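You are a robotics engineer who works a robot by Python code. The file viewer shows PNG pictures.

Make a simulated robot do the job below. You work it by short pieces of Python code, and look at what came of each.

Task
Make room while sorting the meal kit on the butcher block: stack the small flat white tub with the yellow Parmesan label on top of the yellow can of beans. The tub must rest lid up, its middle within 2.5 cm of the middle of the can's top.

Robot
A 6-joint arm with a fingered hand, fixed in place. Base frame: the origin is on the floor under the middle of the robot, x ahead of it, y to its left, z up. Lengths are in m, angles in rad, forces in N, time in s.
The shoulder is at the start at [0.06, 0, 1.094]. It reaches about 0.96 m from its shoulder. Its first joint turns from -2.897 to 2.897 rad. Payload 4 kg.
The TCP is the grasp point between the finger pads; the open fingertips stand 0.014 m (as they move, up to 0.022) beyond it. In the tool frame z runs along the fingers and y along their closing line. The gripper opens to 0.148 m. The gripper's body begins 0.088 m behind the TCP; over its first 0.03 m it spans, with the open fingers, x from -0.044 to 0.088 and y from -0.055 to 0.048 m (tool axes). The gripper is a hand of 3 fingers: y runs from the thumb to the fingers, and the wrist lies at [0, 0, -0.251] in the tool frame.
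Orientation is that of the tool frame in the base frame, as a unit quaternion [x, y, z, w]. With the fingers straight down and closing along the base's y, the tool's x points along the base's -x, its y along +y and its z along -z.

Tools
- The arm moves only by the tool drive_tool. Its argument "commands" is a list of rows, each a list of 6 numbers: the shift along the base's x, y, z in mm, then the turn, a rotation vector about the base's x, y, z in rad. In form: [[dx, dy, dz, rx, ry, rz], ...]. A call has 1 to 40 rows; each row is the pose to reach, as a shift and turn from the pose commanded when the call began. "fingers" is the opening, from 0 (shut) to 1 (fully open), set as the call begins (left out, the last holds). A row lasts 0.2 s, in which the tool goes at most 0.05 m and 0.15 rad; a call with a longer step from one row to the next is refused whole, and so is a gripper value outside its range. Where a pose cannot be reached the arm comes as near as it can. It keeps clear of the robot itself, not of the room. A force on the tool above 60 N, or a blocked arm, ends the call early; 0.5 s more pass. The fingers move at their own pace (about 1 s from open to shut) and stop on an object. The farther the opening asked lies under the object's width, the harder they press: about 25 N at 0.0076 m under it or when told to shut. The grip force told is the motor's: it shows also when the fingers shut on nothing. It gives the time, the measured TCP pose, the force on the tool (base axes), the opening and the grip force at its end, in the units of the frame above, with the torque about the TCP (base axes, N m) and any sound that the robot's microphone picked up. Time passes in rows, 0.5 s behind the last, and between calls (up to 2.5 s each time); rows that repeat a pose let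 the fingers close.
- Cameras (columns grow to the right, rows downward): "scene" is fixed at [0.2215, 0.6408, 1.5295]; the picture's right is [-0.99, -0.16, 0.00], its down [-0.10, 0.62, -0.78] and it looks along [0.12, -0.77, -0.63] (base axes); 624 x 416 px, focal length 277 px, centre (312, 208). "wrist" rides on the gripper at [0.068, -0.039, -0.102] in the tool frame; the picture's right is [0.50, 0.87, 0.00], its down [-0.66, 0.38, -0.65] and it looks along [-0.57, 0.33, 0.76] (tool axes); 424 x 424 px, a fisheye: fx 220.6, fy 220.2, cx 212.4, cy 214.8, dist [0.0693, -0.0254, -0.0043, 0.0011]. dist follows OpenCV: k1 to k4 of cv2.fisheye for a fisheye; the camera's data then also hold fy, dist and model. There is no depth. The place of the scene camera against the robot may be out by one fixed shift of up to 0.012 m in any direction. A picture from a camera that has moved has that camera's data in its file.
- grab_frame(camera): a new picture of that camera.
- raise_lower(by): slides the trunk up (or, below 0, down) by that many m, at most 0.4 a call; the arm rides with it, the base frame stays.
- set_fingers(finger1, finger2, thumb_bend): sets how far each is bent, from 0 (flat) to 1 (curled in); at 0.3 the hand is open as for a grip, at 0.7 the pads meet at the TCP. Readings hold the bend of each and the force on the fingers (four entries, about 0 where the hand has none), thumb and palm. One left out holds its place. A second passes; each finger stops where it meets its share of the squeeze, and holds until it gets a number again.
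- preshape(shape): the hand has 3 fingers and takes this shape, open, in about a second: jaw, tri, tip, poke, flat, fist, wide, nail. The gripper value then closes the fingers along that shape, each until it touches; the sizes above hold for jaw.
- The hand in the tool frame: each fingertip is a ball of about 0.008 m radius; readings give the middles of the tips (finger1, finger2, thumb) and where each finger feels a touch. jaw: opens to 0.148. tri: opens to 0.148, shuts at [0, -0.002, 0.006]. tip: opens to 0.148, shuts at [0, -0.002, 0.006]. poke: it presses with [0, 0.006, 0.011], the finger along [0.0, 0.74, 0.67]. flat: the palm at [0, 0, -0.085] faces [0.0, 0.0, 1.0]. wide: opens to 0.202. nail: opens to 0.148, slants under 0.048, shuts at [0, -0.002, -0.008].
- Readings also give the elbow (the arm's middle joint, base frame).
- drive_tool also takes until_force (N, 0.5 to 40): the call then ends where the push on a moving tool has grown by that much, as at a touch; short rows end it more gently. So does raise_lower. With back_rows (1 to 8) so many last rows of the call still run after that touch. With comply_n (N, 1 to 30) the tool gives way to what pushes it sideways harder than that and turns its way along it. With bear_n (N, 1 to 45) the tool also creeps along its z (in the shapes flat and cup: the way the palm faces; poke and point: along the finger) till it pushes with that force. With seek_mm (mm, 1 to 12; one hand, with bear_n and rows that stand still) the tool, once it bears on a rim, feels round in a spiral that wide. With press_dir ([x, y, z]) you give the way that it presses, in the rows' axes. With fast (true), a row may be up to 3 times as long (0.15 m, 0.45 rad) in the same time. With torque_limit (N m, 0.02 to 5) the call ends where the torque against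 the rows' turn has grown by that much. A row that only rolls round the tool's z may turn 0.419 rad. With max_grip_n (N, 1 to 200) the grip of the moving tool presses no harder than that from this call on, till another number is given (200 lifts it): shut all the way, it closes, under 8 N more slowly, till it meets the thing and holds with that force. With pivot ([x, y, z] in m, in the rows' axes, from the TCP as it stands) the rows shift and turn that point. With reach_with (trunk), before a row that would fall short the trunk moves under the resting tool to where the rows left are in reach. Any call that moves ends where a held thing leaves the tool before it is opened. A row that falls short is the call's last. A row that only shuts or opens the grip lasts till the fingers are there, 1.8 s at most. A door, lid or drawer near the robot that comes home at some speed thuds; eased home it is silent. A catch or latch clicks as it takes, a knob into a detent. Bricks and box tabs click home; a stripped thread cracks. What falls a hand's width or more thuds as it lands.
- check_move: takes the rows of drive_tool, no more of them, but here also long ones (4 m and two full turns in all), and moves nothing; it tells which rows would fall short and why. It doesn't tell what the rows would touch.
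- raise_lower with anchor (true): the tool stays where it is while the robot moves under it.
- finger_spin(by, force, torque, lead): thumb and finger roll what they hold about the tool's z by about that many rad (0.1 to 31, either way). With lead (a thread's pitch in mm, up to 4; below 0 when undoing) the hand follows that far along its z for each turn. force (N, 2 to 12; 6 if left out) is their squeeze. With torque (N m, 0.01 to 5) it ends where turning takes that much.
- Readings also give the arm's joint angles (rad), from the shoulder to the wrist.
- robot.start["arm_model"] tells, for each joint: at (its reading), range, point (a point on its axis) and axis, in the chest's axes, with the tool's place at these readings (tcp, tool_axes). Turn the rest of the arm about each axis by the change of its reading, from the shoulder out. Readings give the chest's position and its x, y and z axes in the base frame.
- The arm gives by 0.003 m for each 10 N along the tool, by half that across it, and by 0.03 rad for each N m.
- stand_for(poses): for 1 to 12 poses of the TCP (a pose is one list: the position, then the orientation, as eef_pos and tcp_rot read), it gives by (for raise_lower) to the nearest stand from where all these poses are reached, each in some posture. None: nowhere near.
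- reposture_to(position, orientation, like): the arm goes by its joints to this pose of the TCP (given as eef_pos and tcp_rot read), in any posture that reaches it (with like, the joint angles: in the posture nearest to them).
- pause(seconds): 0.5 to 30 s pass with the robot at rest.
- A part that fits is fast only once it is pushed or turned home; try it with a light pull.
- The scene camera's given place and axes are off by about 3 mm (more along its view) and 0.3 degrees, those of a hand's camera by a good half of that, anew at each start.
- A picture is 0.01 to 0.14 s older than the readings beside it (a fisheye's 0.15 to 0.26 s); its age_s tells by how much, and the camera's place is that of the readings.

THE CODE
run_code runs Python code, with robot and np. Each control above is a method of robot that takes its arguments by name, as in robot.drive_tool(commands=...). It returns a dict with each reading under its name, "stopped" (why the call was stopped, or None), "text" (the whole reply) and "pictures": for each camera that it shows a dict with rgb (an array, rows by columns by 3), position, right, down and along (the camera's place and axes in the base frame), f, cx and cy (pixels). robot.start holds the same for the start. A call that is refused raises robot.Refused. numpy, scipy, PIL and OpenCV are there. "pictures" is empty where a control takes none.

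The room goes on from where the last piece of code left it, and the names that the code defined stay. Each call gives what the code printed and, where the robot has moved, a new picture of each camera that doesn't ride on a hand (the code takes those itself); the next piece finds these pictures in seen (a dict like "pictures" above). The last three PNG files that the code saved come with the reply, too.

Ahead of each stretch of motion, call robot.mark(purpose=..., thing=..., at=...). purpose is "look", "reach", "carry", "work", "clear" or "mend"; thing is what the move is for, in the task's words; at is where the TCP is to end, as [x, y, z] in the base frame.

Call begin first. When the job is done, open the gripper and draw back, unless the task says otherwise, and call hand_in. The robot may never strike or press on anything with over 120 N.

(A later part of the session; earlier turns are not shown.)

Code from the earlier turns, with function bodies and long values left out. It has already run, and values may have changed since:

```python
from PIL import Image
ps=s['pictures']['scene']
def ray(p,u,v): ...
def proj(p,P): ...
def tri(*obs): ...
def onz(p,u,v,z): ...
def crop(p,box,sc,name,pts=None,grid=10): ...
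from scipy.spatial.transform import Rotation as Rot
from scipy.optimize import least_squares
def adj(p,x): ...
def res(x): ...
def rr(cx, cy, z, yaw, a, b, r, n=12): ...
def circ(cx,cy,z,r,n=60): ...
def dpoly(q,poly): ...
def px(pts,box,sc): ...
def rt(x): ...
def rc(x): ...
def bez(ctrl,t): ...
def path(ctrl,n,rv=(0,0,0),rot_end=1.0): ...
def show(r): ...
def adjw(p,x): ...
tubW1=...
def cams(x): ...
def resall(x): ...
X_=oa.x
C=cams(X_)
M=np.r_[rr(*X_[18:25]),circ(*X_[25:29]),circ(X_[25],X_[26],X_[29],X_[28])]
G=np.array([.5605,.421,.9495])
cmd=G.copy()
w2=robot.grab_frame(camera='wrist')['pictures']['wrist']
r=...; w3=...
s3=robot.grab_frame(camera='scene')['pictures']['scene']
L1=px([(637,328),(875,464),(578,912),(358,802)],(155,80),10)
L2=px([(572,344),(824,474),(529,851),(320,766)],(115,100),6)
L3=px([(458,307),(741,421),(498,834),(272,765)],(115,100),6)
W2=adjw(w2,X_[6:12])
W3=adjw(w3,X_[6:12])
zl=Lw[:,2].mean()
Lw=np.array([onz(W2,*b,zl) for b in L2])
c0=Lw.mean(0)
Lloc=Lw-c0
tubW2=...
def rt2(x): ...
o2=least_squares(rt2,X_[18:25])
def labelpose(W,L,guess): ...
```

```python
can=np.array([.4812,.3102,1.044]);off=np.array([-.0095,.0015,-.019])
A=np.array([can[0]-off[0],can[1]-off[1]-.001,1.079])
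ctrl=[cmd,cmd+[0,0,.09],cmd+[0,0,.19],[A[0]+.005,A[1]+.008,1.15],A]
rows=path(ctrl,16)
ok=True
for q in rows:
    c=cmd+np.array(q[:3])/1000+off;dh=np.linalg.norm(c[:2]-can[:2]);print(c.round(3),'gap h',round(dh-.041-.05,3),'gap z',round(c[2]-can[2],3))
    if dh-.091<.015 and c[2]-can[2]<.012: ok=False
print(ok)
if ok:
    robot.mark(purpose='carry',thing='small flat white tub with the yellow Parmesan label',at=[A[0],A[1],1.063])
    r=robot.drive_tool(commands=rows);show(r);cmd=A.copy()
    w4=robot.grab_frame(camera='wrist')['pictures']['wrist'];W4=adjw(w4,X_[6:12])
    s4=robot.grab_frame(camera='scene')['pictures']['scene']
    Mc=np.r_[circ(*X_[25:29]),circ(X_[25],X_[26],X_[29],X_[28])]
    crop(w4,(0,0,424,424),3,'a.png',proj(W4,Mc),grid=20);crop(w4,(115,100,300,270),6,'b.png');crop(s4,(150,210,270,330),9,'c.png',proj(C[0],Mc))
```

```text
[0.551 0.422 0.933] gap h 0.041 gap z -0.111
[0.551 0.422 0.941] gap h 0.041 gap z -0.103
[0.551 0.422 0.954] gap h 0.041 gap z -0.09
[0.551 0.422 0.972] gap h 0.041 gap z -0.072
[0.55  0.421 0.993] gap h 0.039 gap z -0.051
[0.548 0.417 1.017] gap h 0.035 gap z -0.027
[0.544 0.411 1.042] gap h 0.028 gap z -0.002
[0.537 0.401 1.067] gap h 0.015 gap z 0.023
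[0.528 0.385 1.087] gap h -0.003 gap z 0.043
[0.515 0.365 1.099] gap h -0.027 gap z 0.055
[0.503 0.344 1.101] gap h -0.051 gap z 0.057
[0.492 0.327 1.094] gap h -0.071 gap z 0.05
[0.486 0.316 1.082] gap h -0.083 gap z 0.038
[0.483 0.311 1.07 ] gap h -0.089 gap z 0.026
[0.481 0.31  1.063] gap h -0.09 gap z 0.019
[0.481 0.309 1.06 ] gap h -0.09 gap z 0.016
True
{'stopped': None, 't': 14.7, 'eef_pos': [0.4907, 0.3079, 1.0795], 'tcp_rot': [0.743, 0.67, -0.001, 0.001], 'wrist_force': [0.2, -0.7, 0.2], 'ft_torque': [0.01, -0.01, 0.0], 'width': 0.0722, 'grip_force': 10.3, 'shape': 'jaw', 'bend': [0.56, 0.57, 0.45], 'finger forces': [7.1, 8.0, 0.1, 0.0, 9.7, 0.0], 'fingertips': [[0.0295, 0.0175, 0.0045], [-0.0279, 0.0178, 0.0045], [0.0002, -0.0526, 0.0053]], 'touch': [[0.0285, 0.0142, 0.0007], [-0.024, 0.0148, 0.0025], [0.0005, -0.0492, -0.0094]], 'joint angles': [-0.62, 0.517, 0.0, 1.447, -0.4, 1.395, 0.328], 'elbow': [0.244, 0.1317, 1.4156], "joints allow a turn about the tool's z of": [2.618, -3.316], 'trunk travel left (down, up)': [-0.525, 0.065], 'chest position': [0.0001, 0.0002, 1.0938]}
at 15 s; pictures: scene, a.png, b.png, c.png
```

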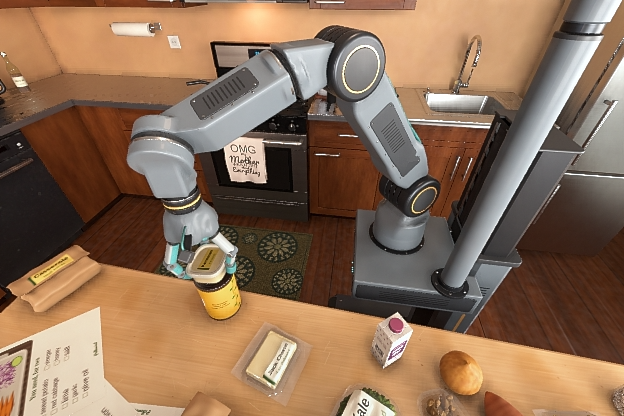

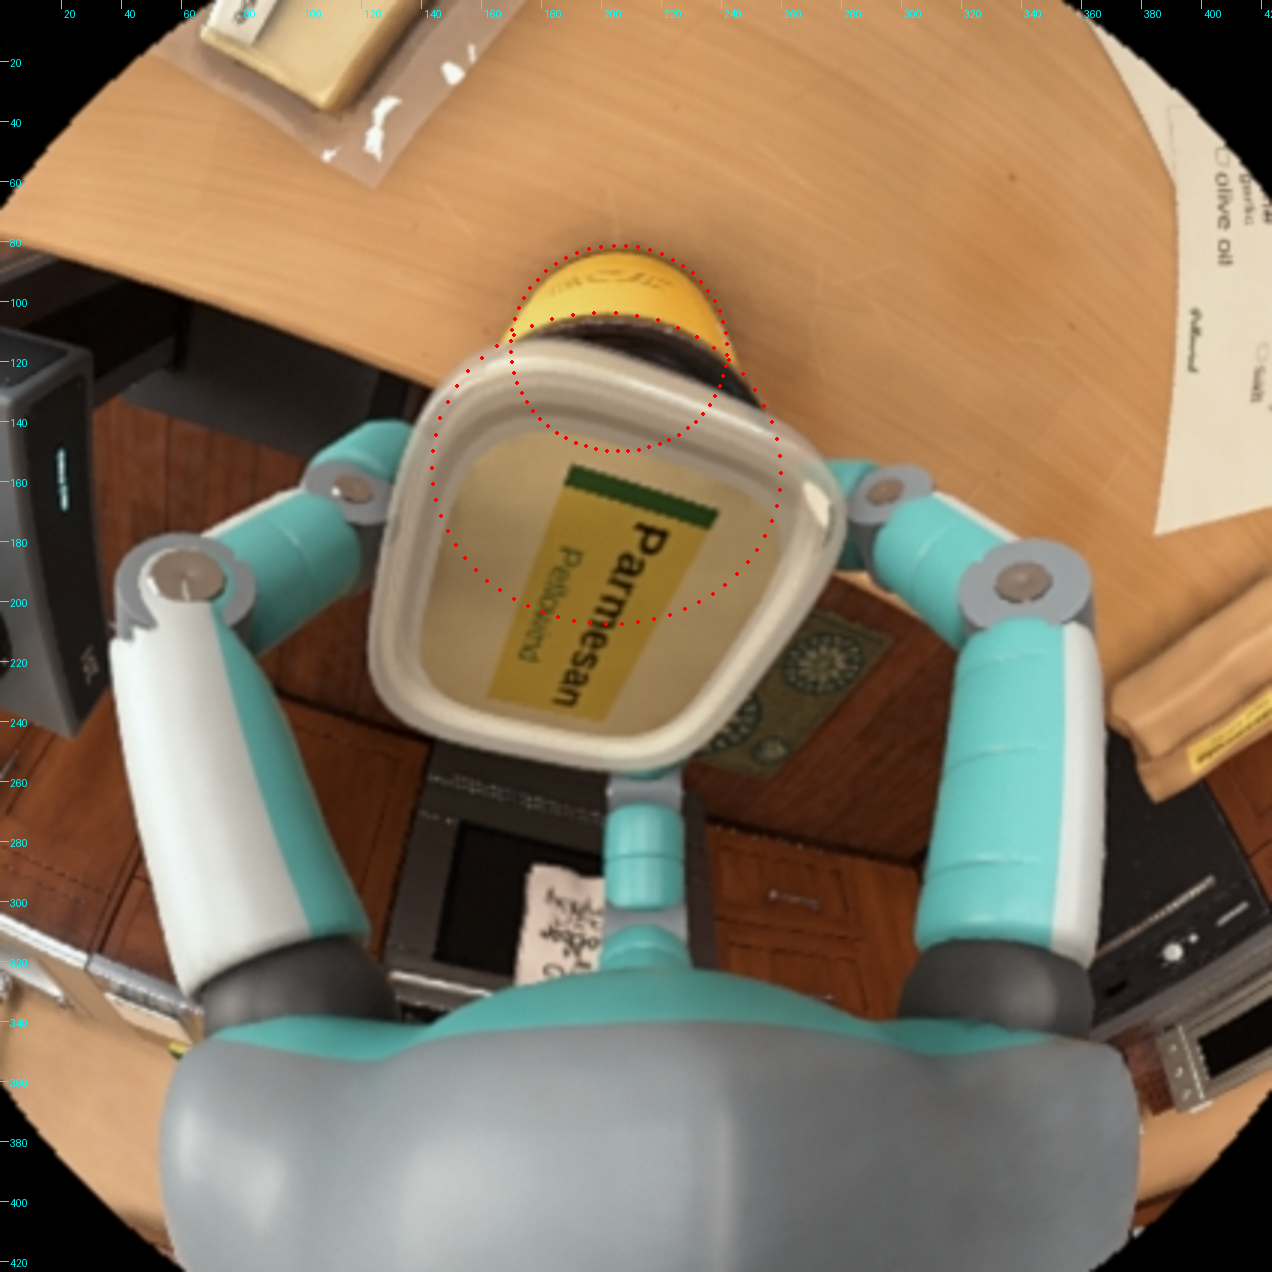

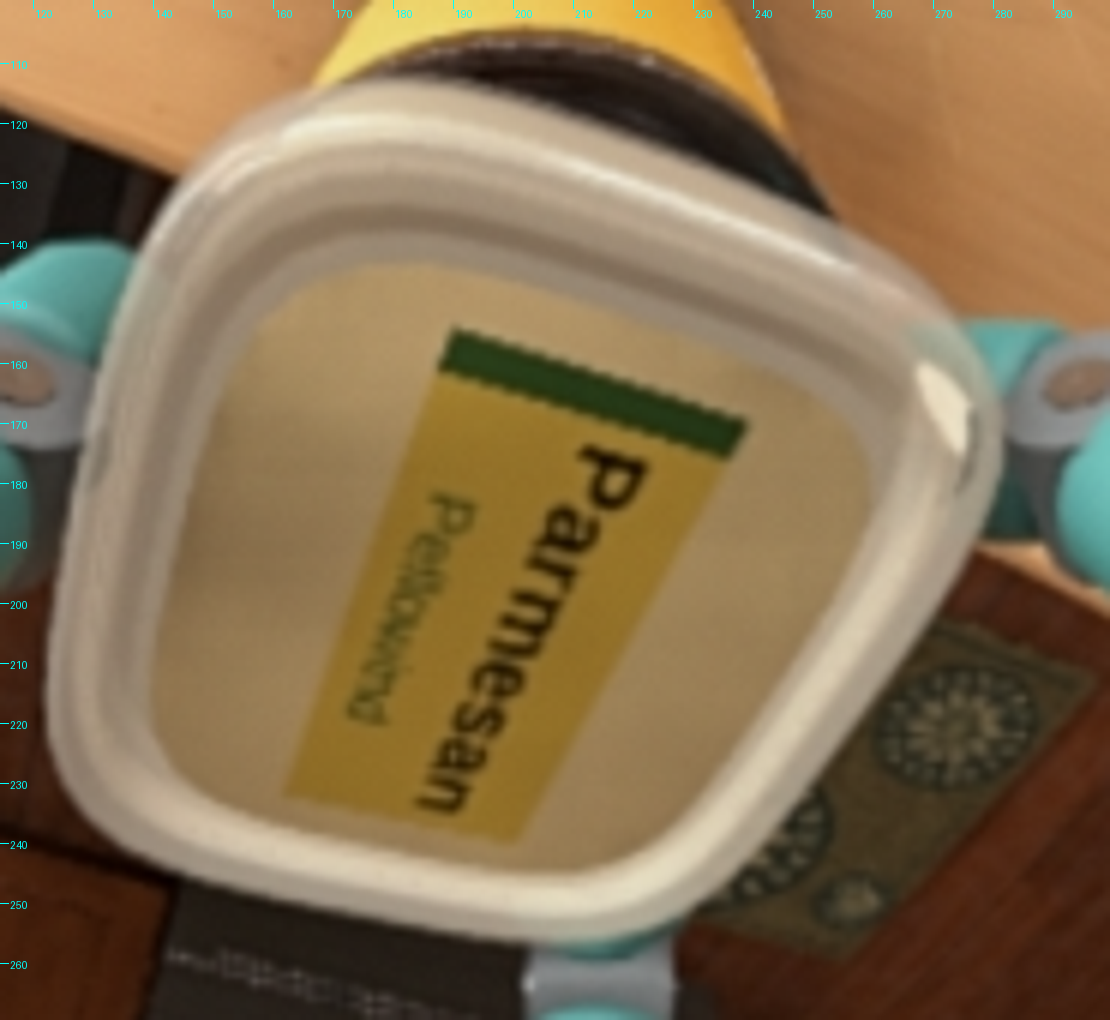

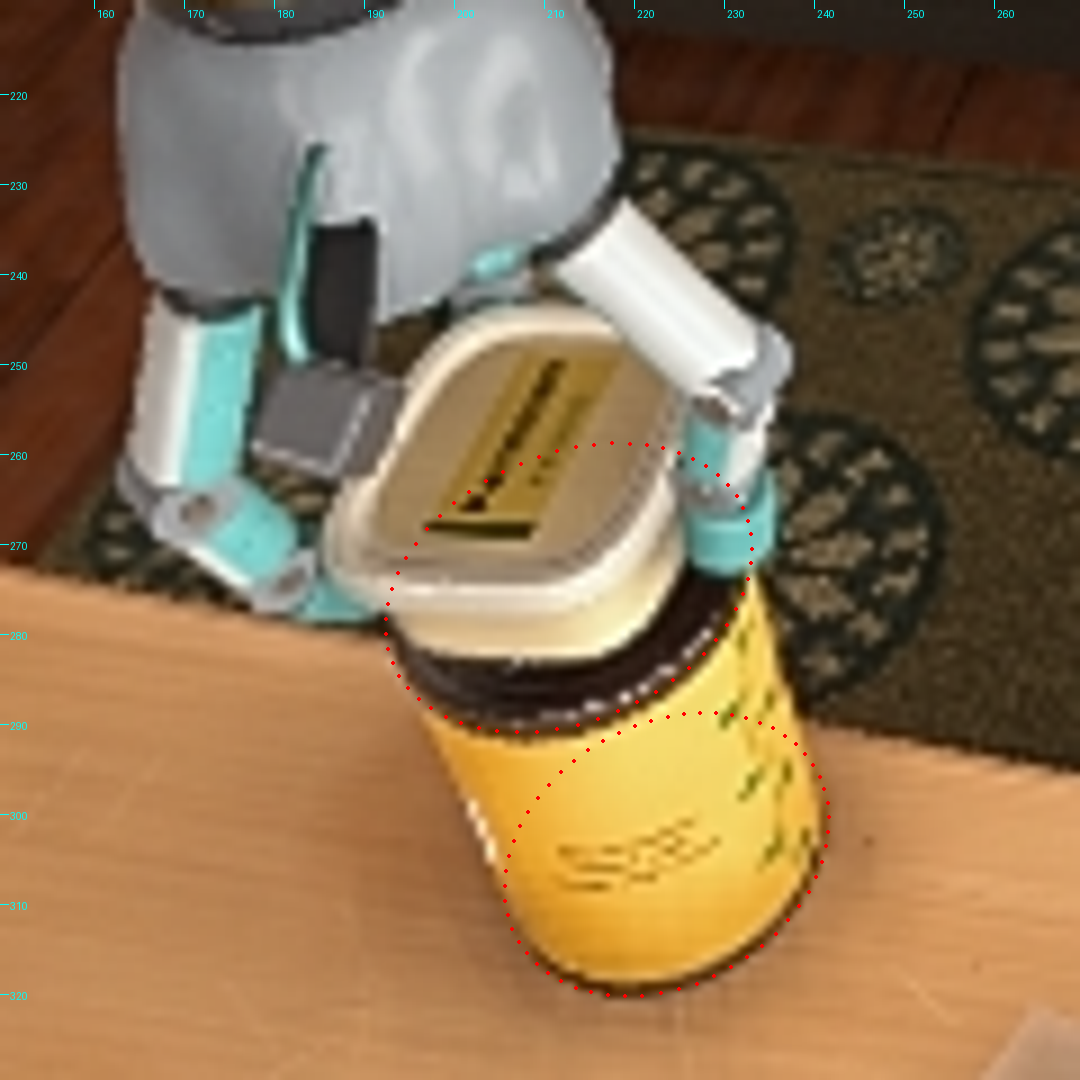

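```python
L4=px([(452,326),(750,421),(517,843),(283,797)],(115,100),6)
print(labelpose(W4,L4,[.48,.31,1.095]))
print('green',tri((W4,*px([(593,393)],(115,100),6)[0]),(C[0],*px([(478,529)],(150,210),9)[0])))
print('before',tri((W2,*px([(686,426)],(115,100),6)[0]),(C[0],155.3,353.2)))
```

```text
(array([0.47918197, 0.3154013 , 1.09875642, 0.02651311, 0.10901584,
       0.12861637]), array([-0.03866784,  0.32777042,  0.1277644 , -0.35143241, -0.16465535,
        0.29379594,  0.06499981, -0.27451006]))
green (array([0.47865375, 0.33661488, 1.09542566]), [np.float64(0.000225512631258104), np.float64(0.0002255126312582019)])
before (array([0.56059231, 0.44578821, 0.9569574 ]), [np.float64(0.0006222044489602698), np.float64(0.0006222044489601239)])
at 15 s; pictures: none, as the robot has not moved
```

```python
dz=[-2.5,-6,-9,-11.5]+list(-11.5-1.2*np.arange(1,11))
rows=[[1.0*min(1,(i+1)/4),-1.0*min(1,(i+1)/4),float(z),0,-.05*min(1,(i+1)/4),0] for i,z in enumerate(dz)]
robot.mark(purpose='carry',thing='small flat white tub with the yellow Parmesan label',at=[cmd[0]+.001,cmd[1]-.001,1.061])
r=robot.drive_tool(commands=rows,until_force=2.5);show(r)
w5=robot.grab_frame(camera='wrist')['pictures']['wrist'];W5=adjw(w5,X_[6:12])
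s5=robot.grab_frame(camera='scene')['pictures']['scene']
crop(w5,(0,0,424,424),3,'a.png',proj(W5,Mc),grid=20);crop(w5,(115,100,300,270),6,'b.png');crop(s5,(150,210,270,330),9,'c.png',proj(C[0],Mc))
```

```text
{'stopped': "stopped in row 10: the force on the tool changed by as much as was asked; the commanded pose now lies on the row's line, as far along as the tool got", 't': 17.1, 'eef_pos': [0.4922, 0.3065, 1.0645], 'tcp_rot': [0.742, 0.67, 0.019, 0.017], 'wrist_force': [0.3, 0.2, 1.4], 'ft_torque': [0.0, 0.0, -0.02], 'width': 0.0727, 'grip_force': 10.2, 'shape': 'jaw', 'bend': [0.56, 0.57, 0.45], 'finger forces': [7.9, 7.8, 0.0, 0.1, 10.0, 0.0], 'fingertips': [[0.0295, 0.0175, 0.0045], [-0.0281, 0.0171, 0.0041], [0.0002, -0.0526, 0.0053]], 'touch': [[0.0292, 0.013, 0.0019], [-0.023, 0.0151, 0.0024], [0.0006, -0.05, -0.0086]], 'joint angles': [-0.63, 0.503, 0.0, 1.524, -0.382, 1.265, 0.396], 'elbow': [0.2364, 0.1309, 1.4209], "joints allow a turn about the tool's z of": [2.618, -3.316], 'trunk travel left (down, up)': [-0.525, 0.065], 'chest position': [-0.0, 0.0002, 1.0938], 'stopped in row 10': "the force on the tool changed by as much as was asked; the commanded pose now lies on the row's line, as far along as the tool got"}
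at 17 s; pictures: scene, a.png, b.png, c.png
```

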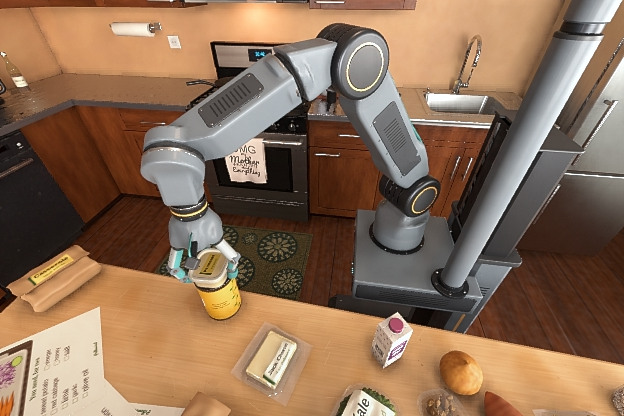

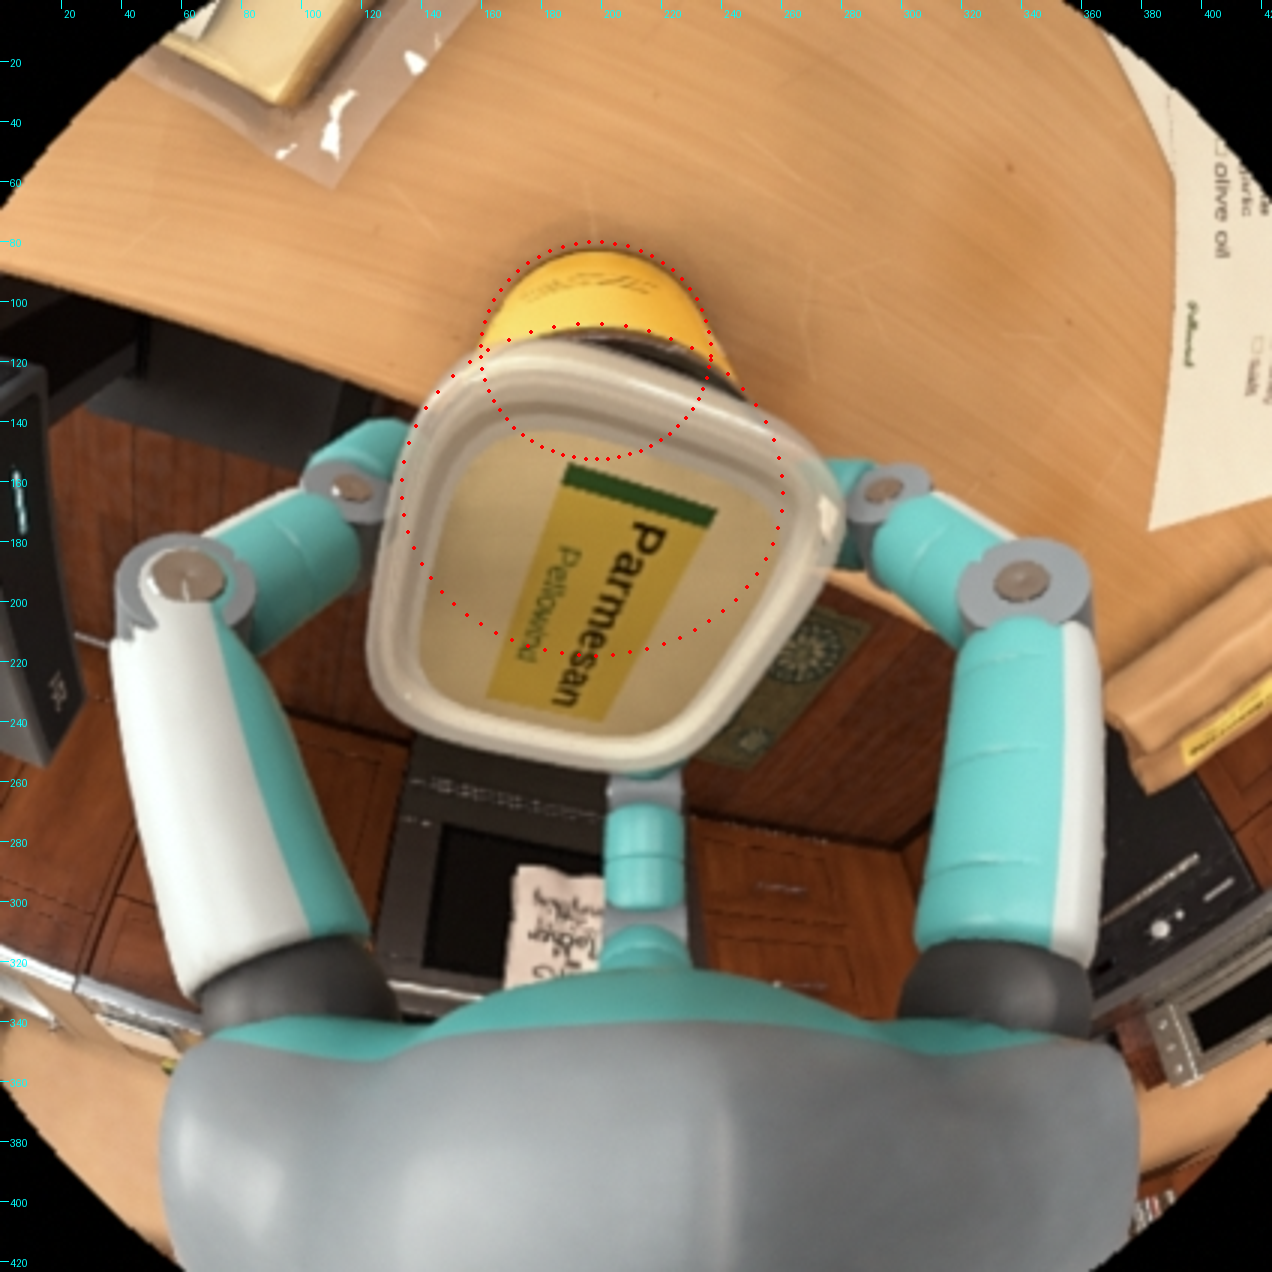

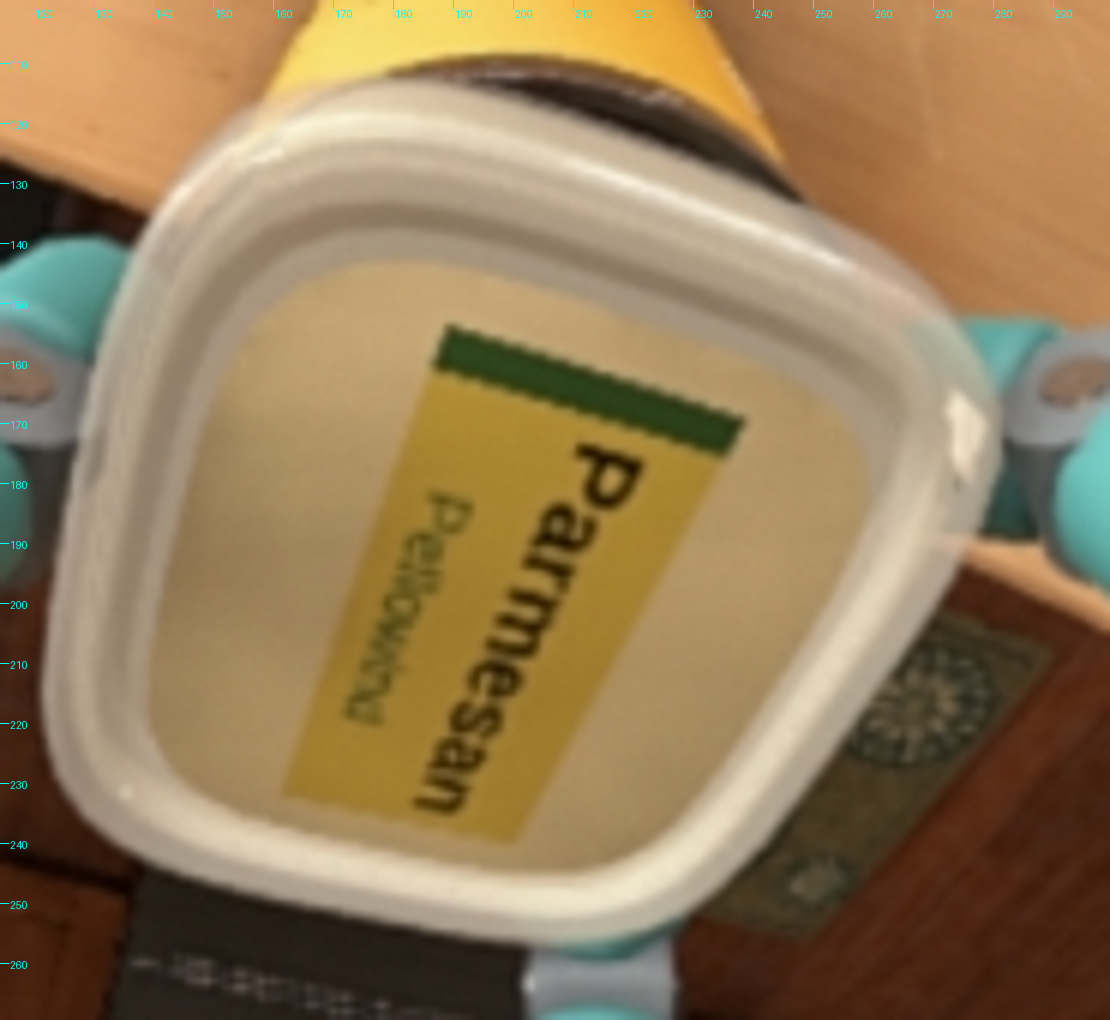

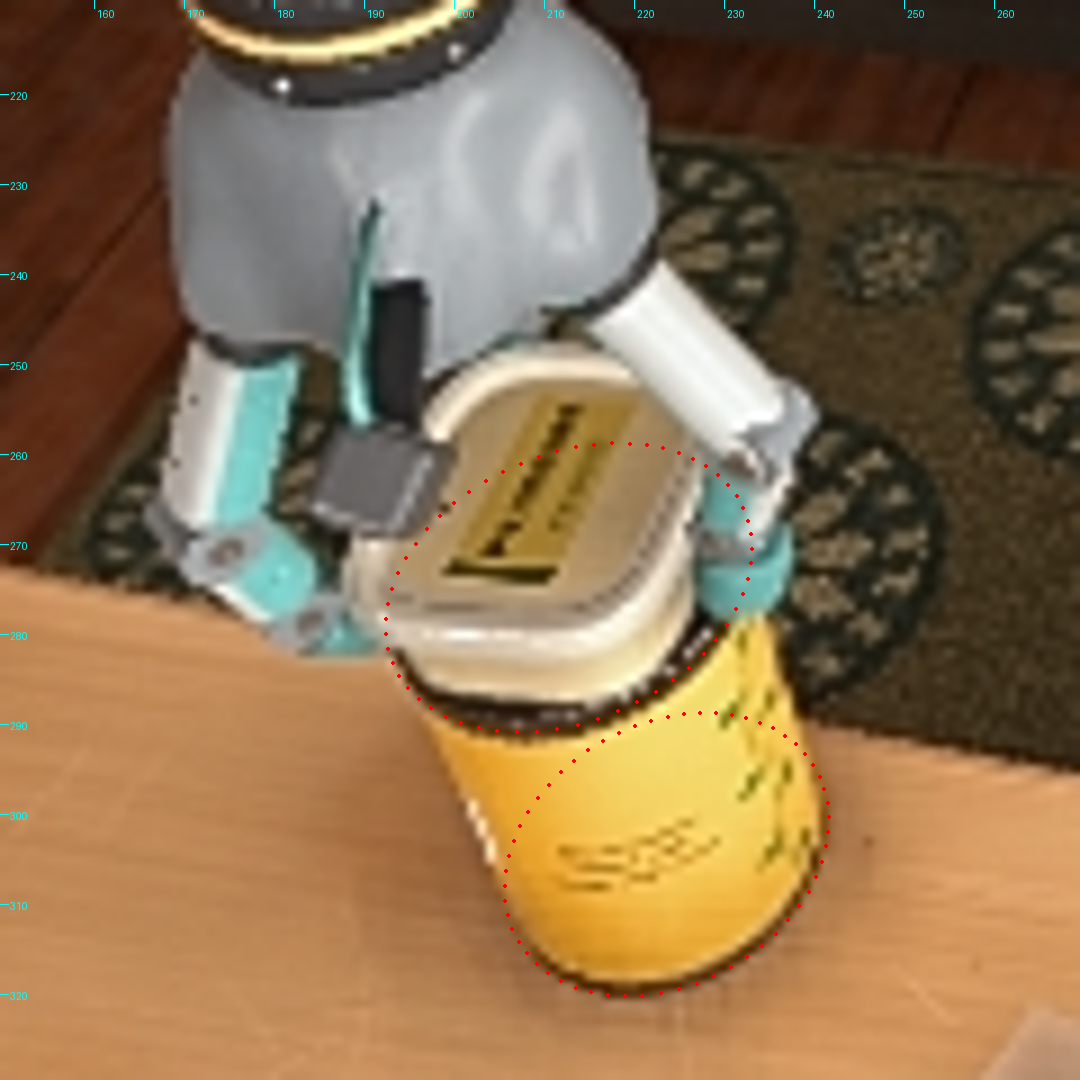

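```python
p=np.array(r['eef_pos']);U=p+[0,0,.13]
robot.mark(purpose='clear',thing='small flat white tub with the yellow Parmesan label',at=U.tolist())
r=robot.drive_tool(commands=[[0]*6],fingers=.95);show(r)
w6=robot.grab_frame(camera='wrist')['pictures']['wrist'];W6=adjw(w6,X_[6:12])
crop(w6,(0,0,424,424),2,'a.png',proj(W6,Mc),grid=20)
if r['width']>.13 and max(r['finger forces'])<.6:
    r=robot.drive_tool(commands=path([p,U],8));show(r)
    w7=robot.grab_frame(camera='wrist')['pictures']['wrist'];W7=adjw(w7,X_[6:12])
    s7=robot.grab_frame(camera='scene')['pictures']['scene']
    crop(w7,(140,50,280,190),8,'b.png',proj(W7,Mc));crop(s7,(150,210,270,330),9,'c.png',proj(C[0],Mc))
```

```text
{'stopped': None, 't': 18.7, 'eef_pos': [0.4924, 0.3066, 1.0643], 'tcp_rot': [0.742, 0.67, 0.019, 0.017], 'wrist_force': [-0.8, 0.6, -0.2], 'mean force': [-0.26, -0.06, 0.28], 'ft_torque': [0.0, 0.03, -0.02], 'width': 0.141, 'grip_force': 0.0, 'shape': 'jaw', 'bend': [0.32, 0.32, 0.32], 'finger forces': [0.1, 0.0, 0.1, 0.0, 0.1, 0.0], 'fingertips': [[0.067, 0.0391, 0.0058], [-0.0683, 0.0397, 0.0061], [0.0, -0.079, 0.0059]], 'joint angles': [-0.63, 0.503, 0.0, 1.522, -0.384, 1.265, 0.396], 'elbow': [0.2364, 0.1309, 1.4209], "joints allow a turn about the tool's z of": [2.618, -3.316], 'trunk travel left (down, up)': [-0.525, 0.065], 'chest position': [0.0001, 0.0002, 1.0938]}
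{'stopped': None, 't': 20.8, 'eef_pos': [0.4915, 0.3061, 1.1944], 'tcp_rot': [0.742, 0.67, 0.019, 0.017], 'wrist_force': [-0.1, -0.9, -0.2], 'ft_torque': [0.02, 0.01, -0.01], 'width': 0.141, 'grip_force': 0.0, 'shape': 'jaw', 'bend': [0.32, 0.32, 0.32], 'finger forces': [0.0, 0.0, 0.0, 0.0, 0.1, 0.1], 'fingertips': [[0.067, 0.0391, 0.0058], [-0.0683, 0.0397, 0.0061], [0.0, -0.079, 0.0059]], 'joint angles': [-0.628, 0.449, 0.0, 1.192, -0.571, 1.756, 0.192], 'elbow': [0.2254, 0.1176, 1.4314], "joints allow a turn about the tool's z of": [2.793, -3.142], 'trunk travel left (down, up)': [-0.525, 0.065], 'chest position': [-0.0, 0.0002, 1.0938]}
at 21 s; pictures: scene, a.png, b.png, c.png
```

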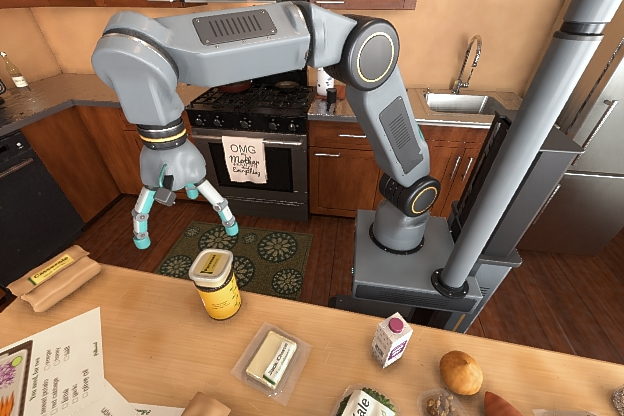

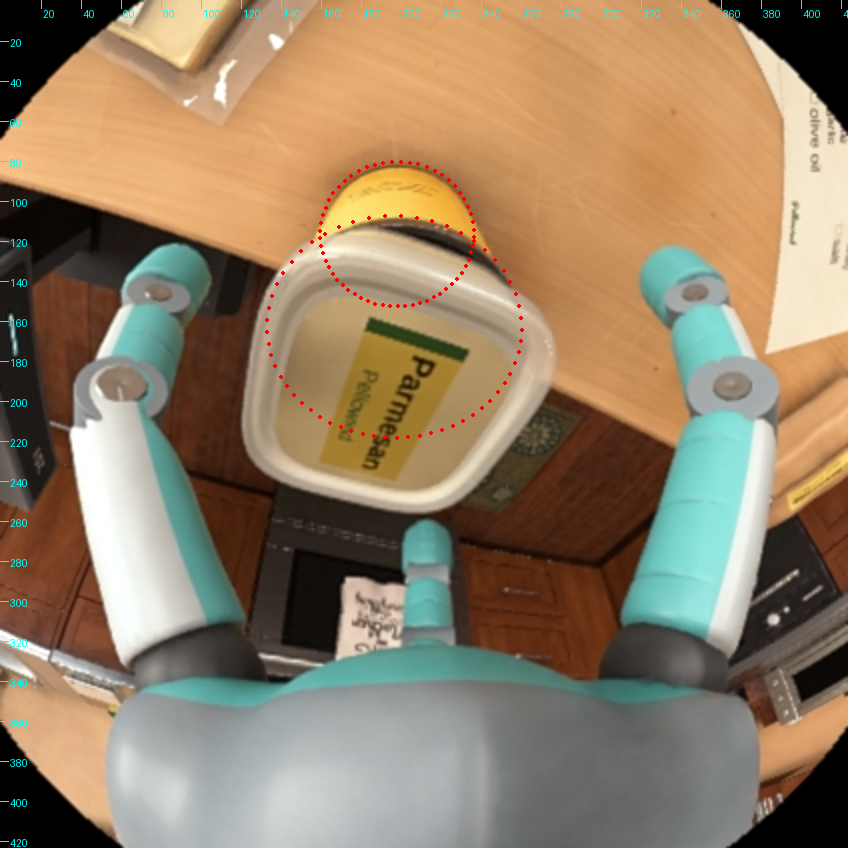

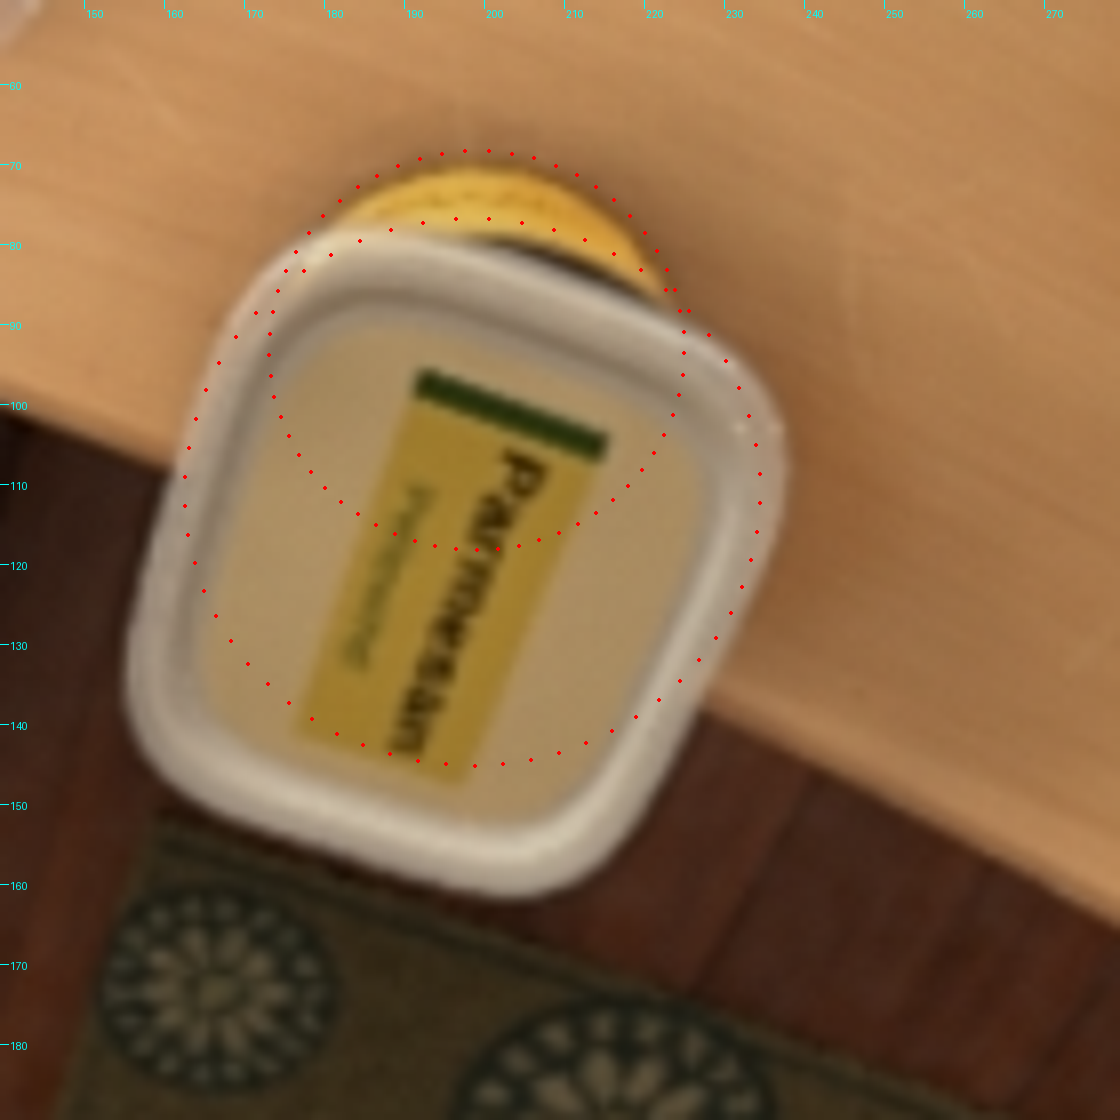

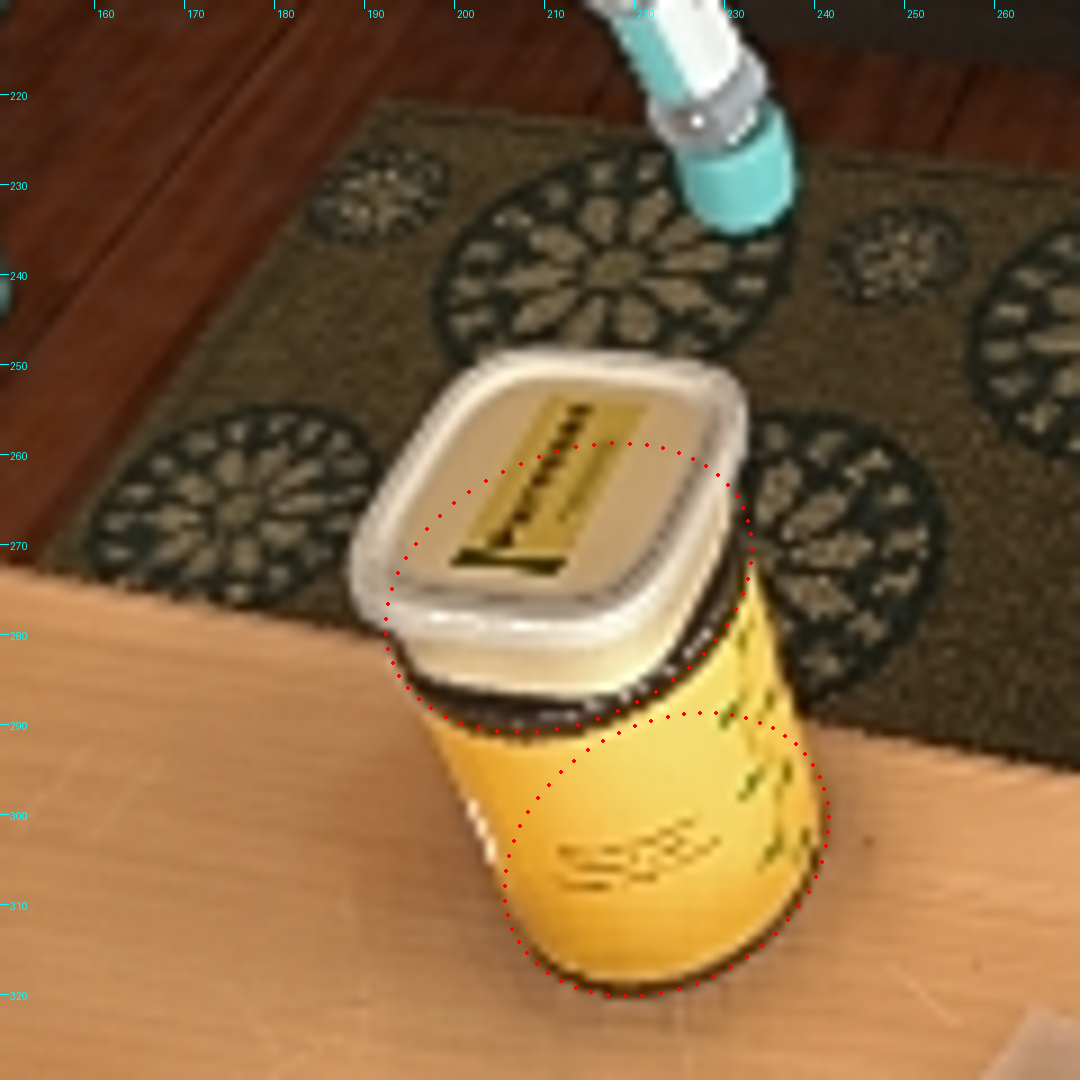

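```python
L7=px([(420,366),(611,434),(463,788),(293,731)],(140,50),8)
print('label pose',labelpose(W7,L7,[.48,.31,1.08])[0].round(4))
a=tri((W7,*L7.mean(0)),(C[0],*px([(548,483)],(150,210),9)[0]));print('label middle',a, 'offset from can',np.linalg.norm(a[0][:2]-can[:2]))
s8=robot.grab_frame(camera='scene')['pictures']['scene']
Image.fromarray(np.r_[ps['rgb'][230:],s8['rgb'][230:]]).resize((1248,744),Image.LANCZOS).save('a.png')
```

```text
label pose [0.4774 0.3117 1.0898 0.1    0.0101 0.1364]
label middle (array([0.47882587, 0.30975576, 1.07882378]), [np.float64(0.00037170163272934824), np.float64(0.0003717016327293063)]) offset from can 0.002415332173114069
at 21 s; pictures: a.png
```

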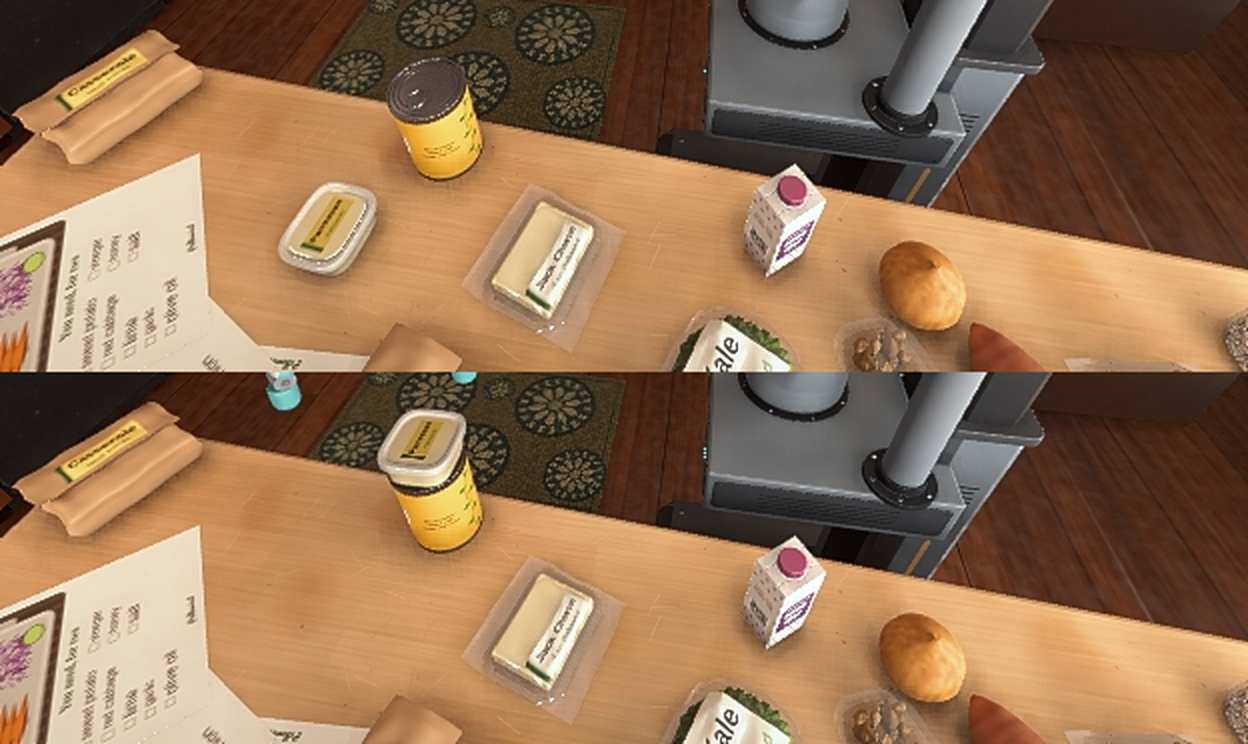

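Request:
hand_in()

```text
Handed in.
```

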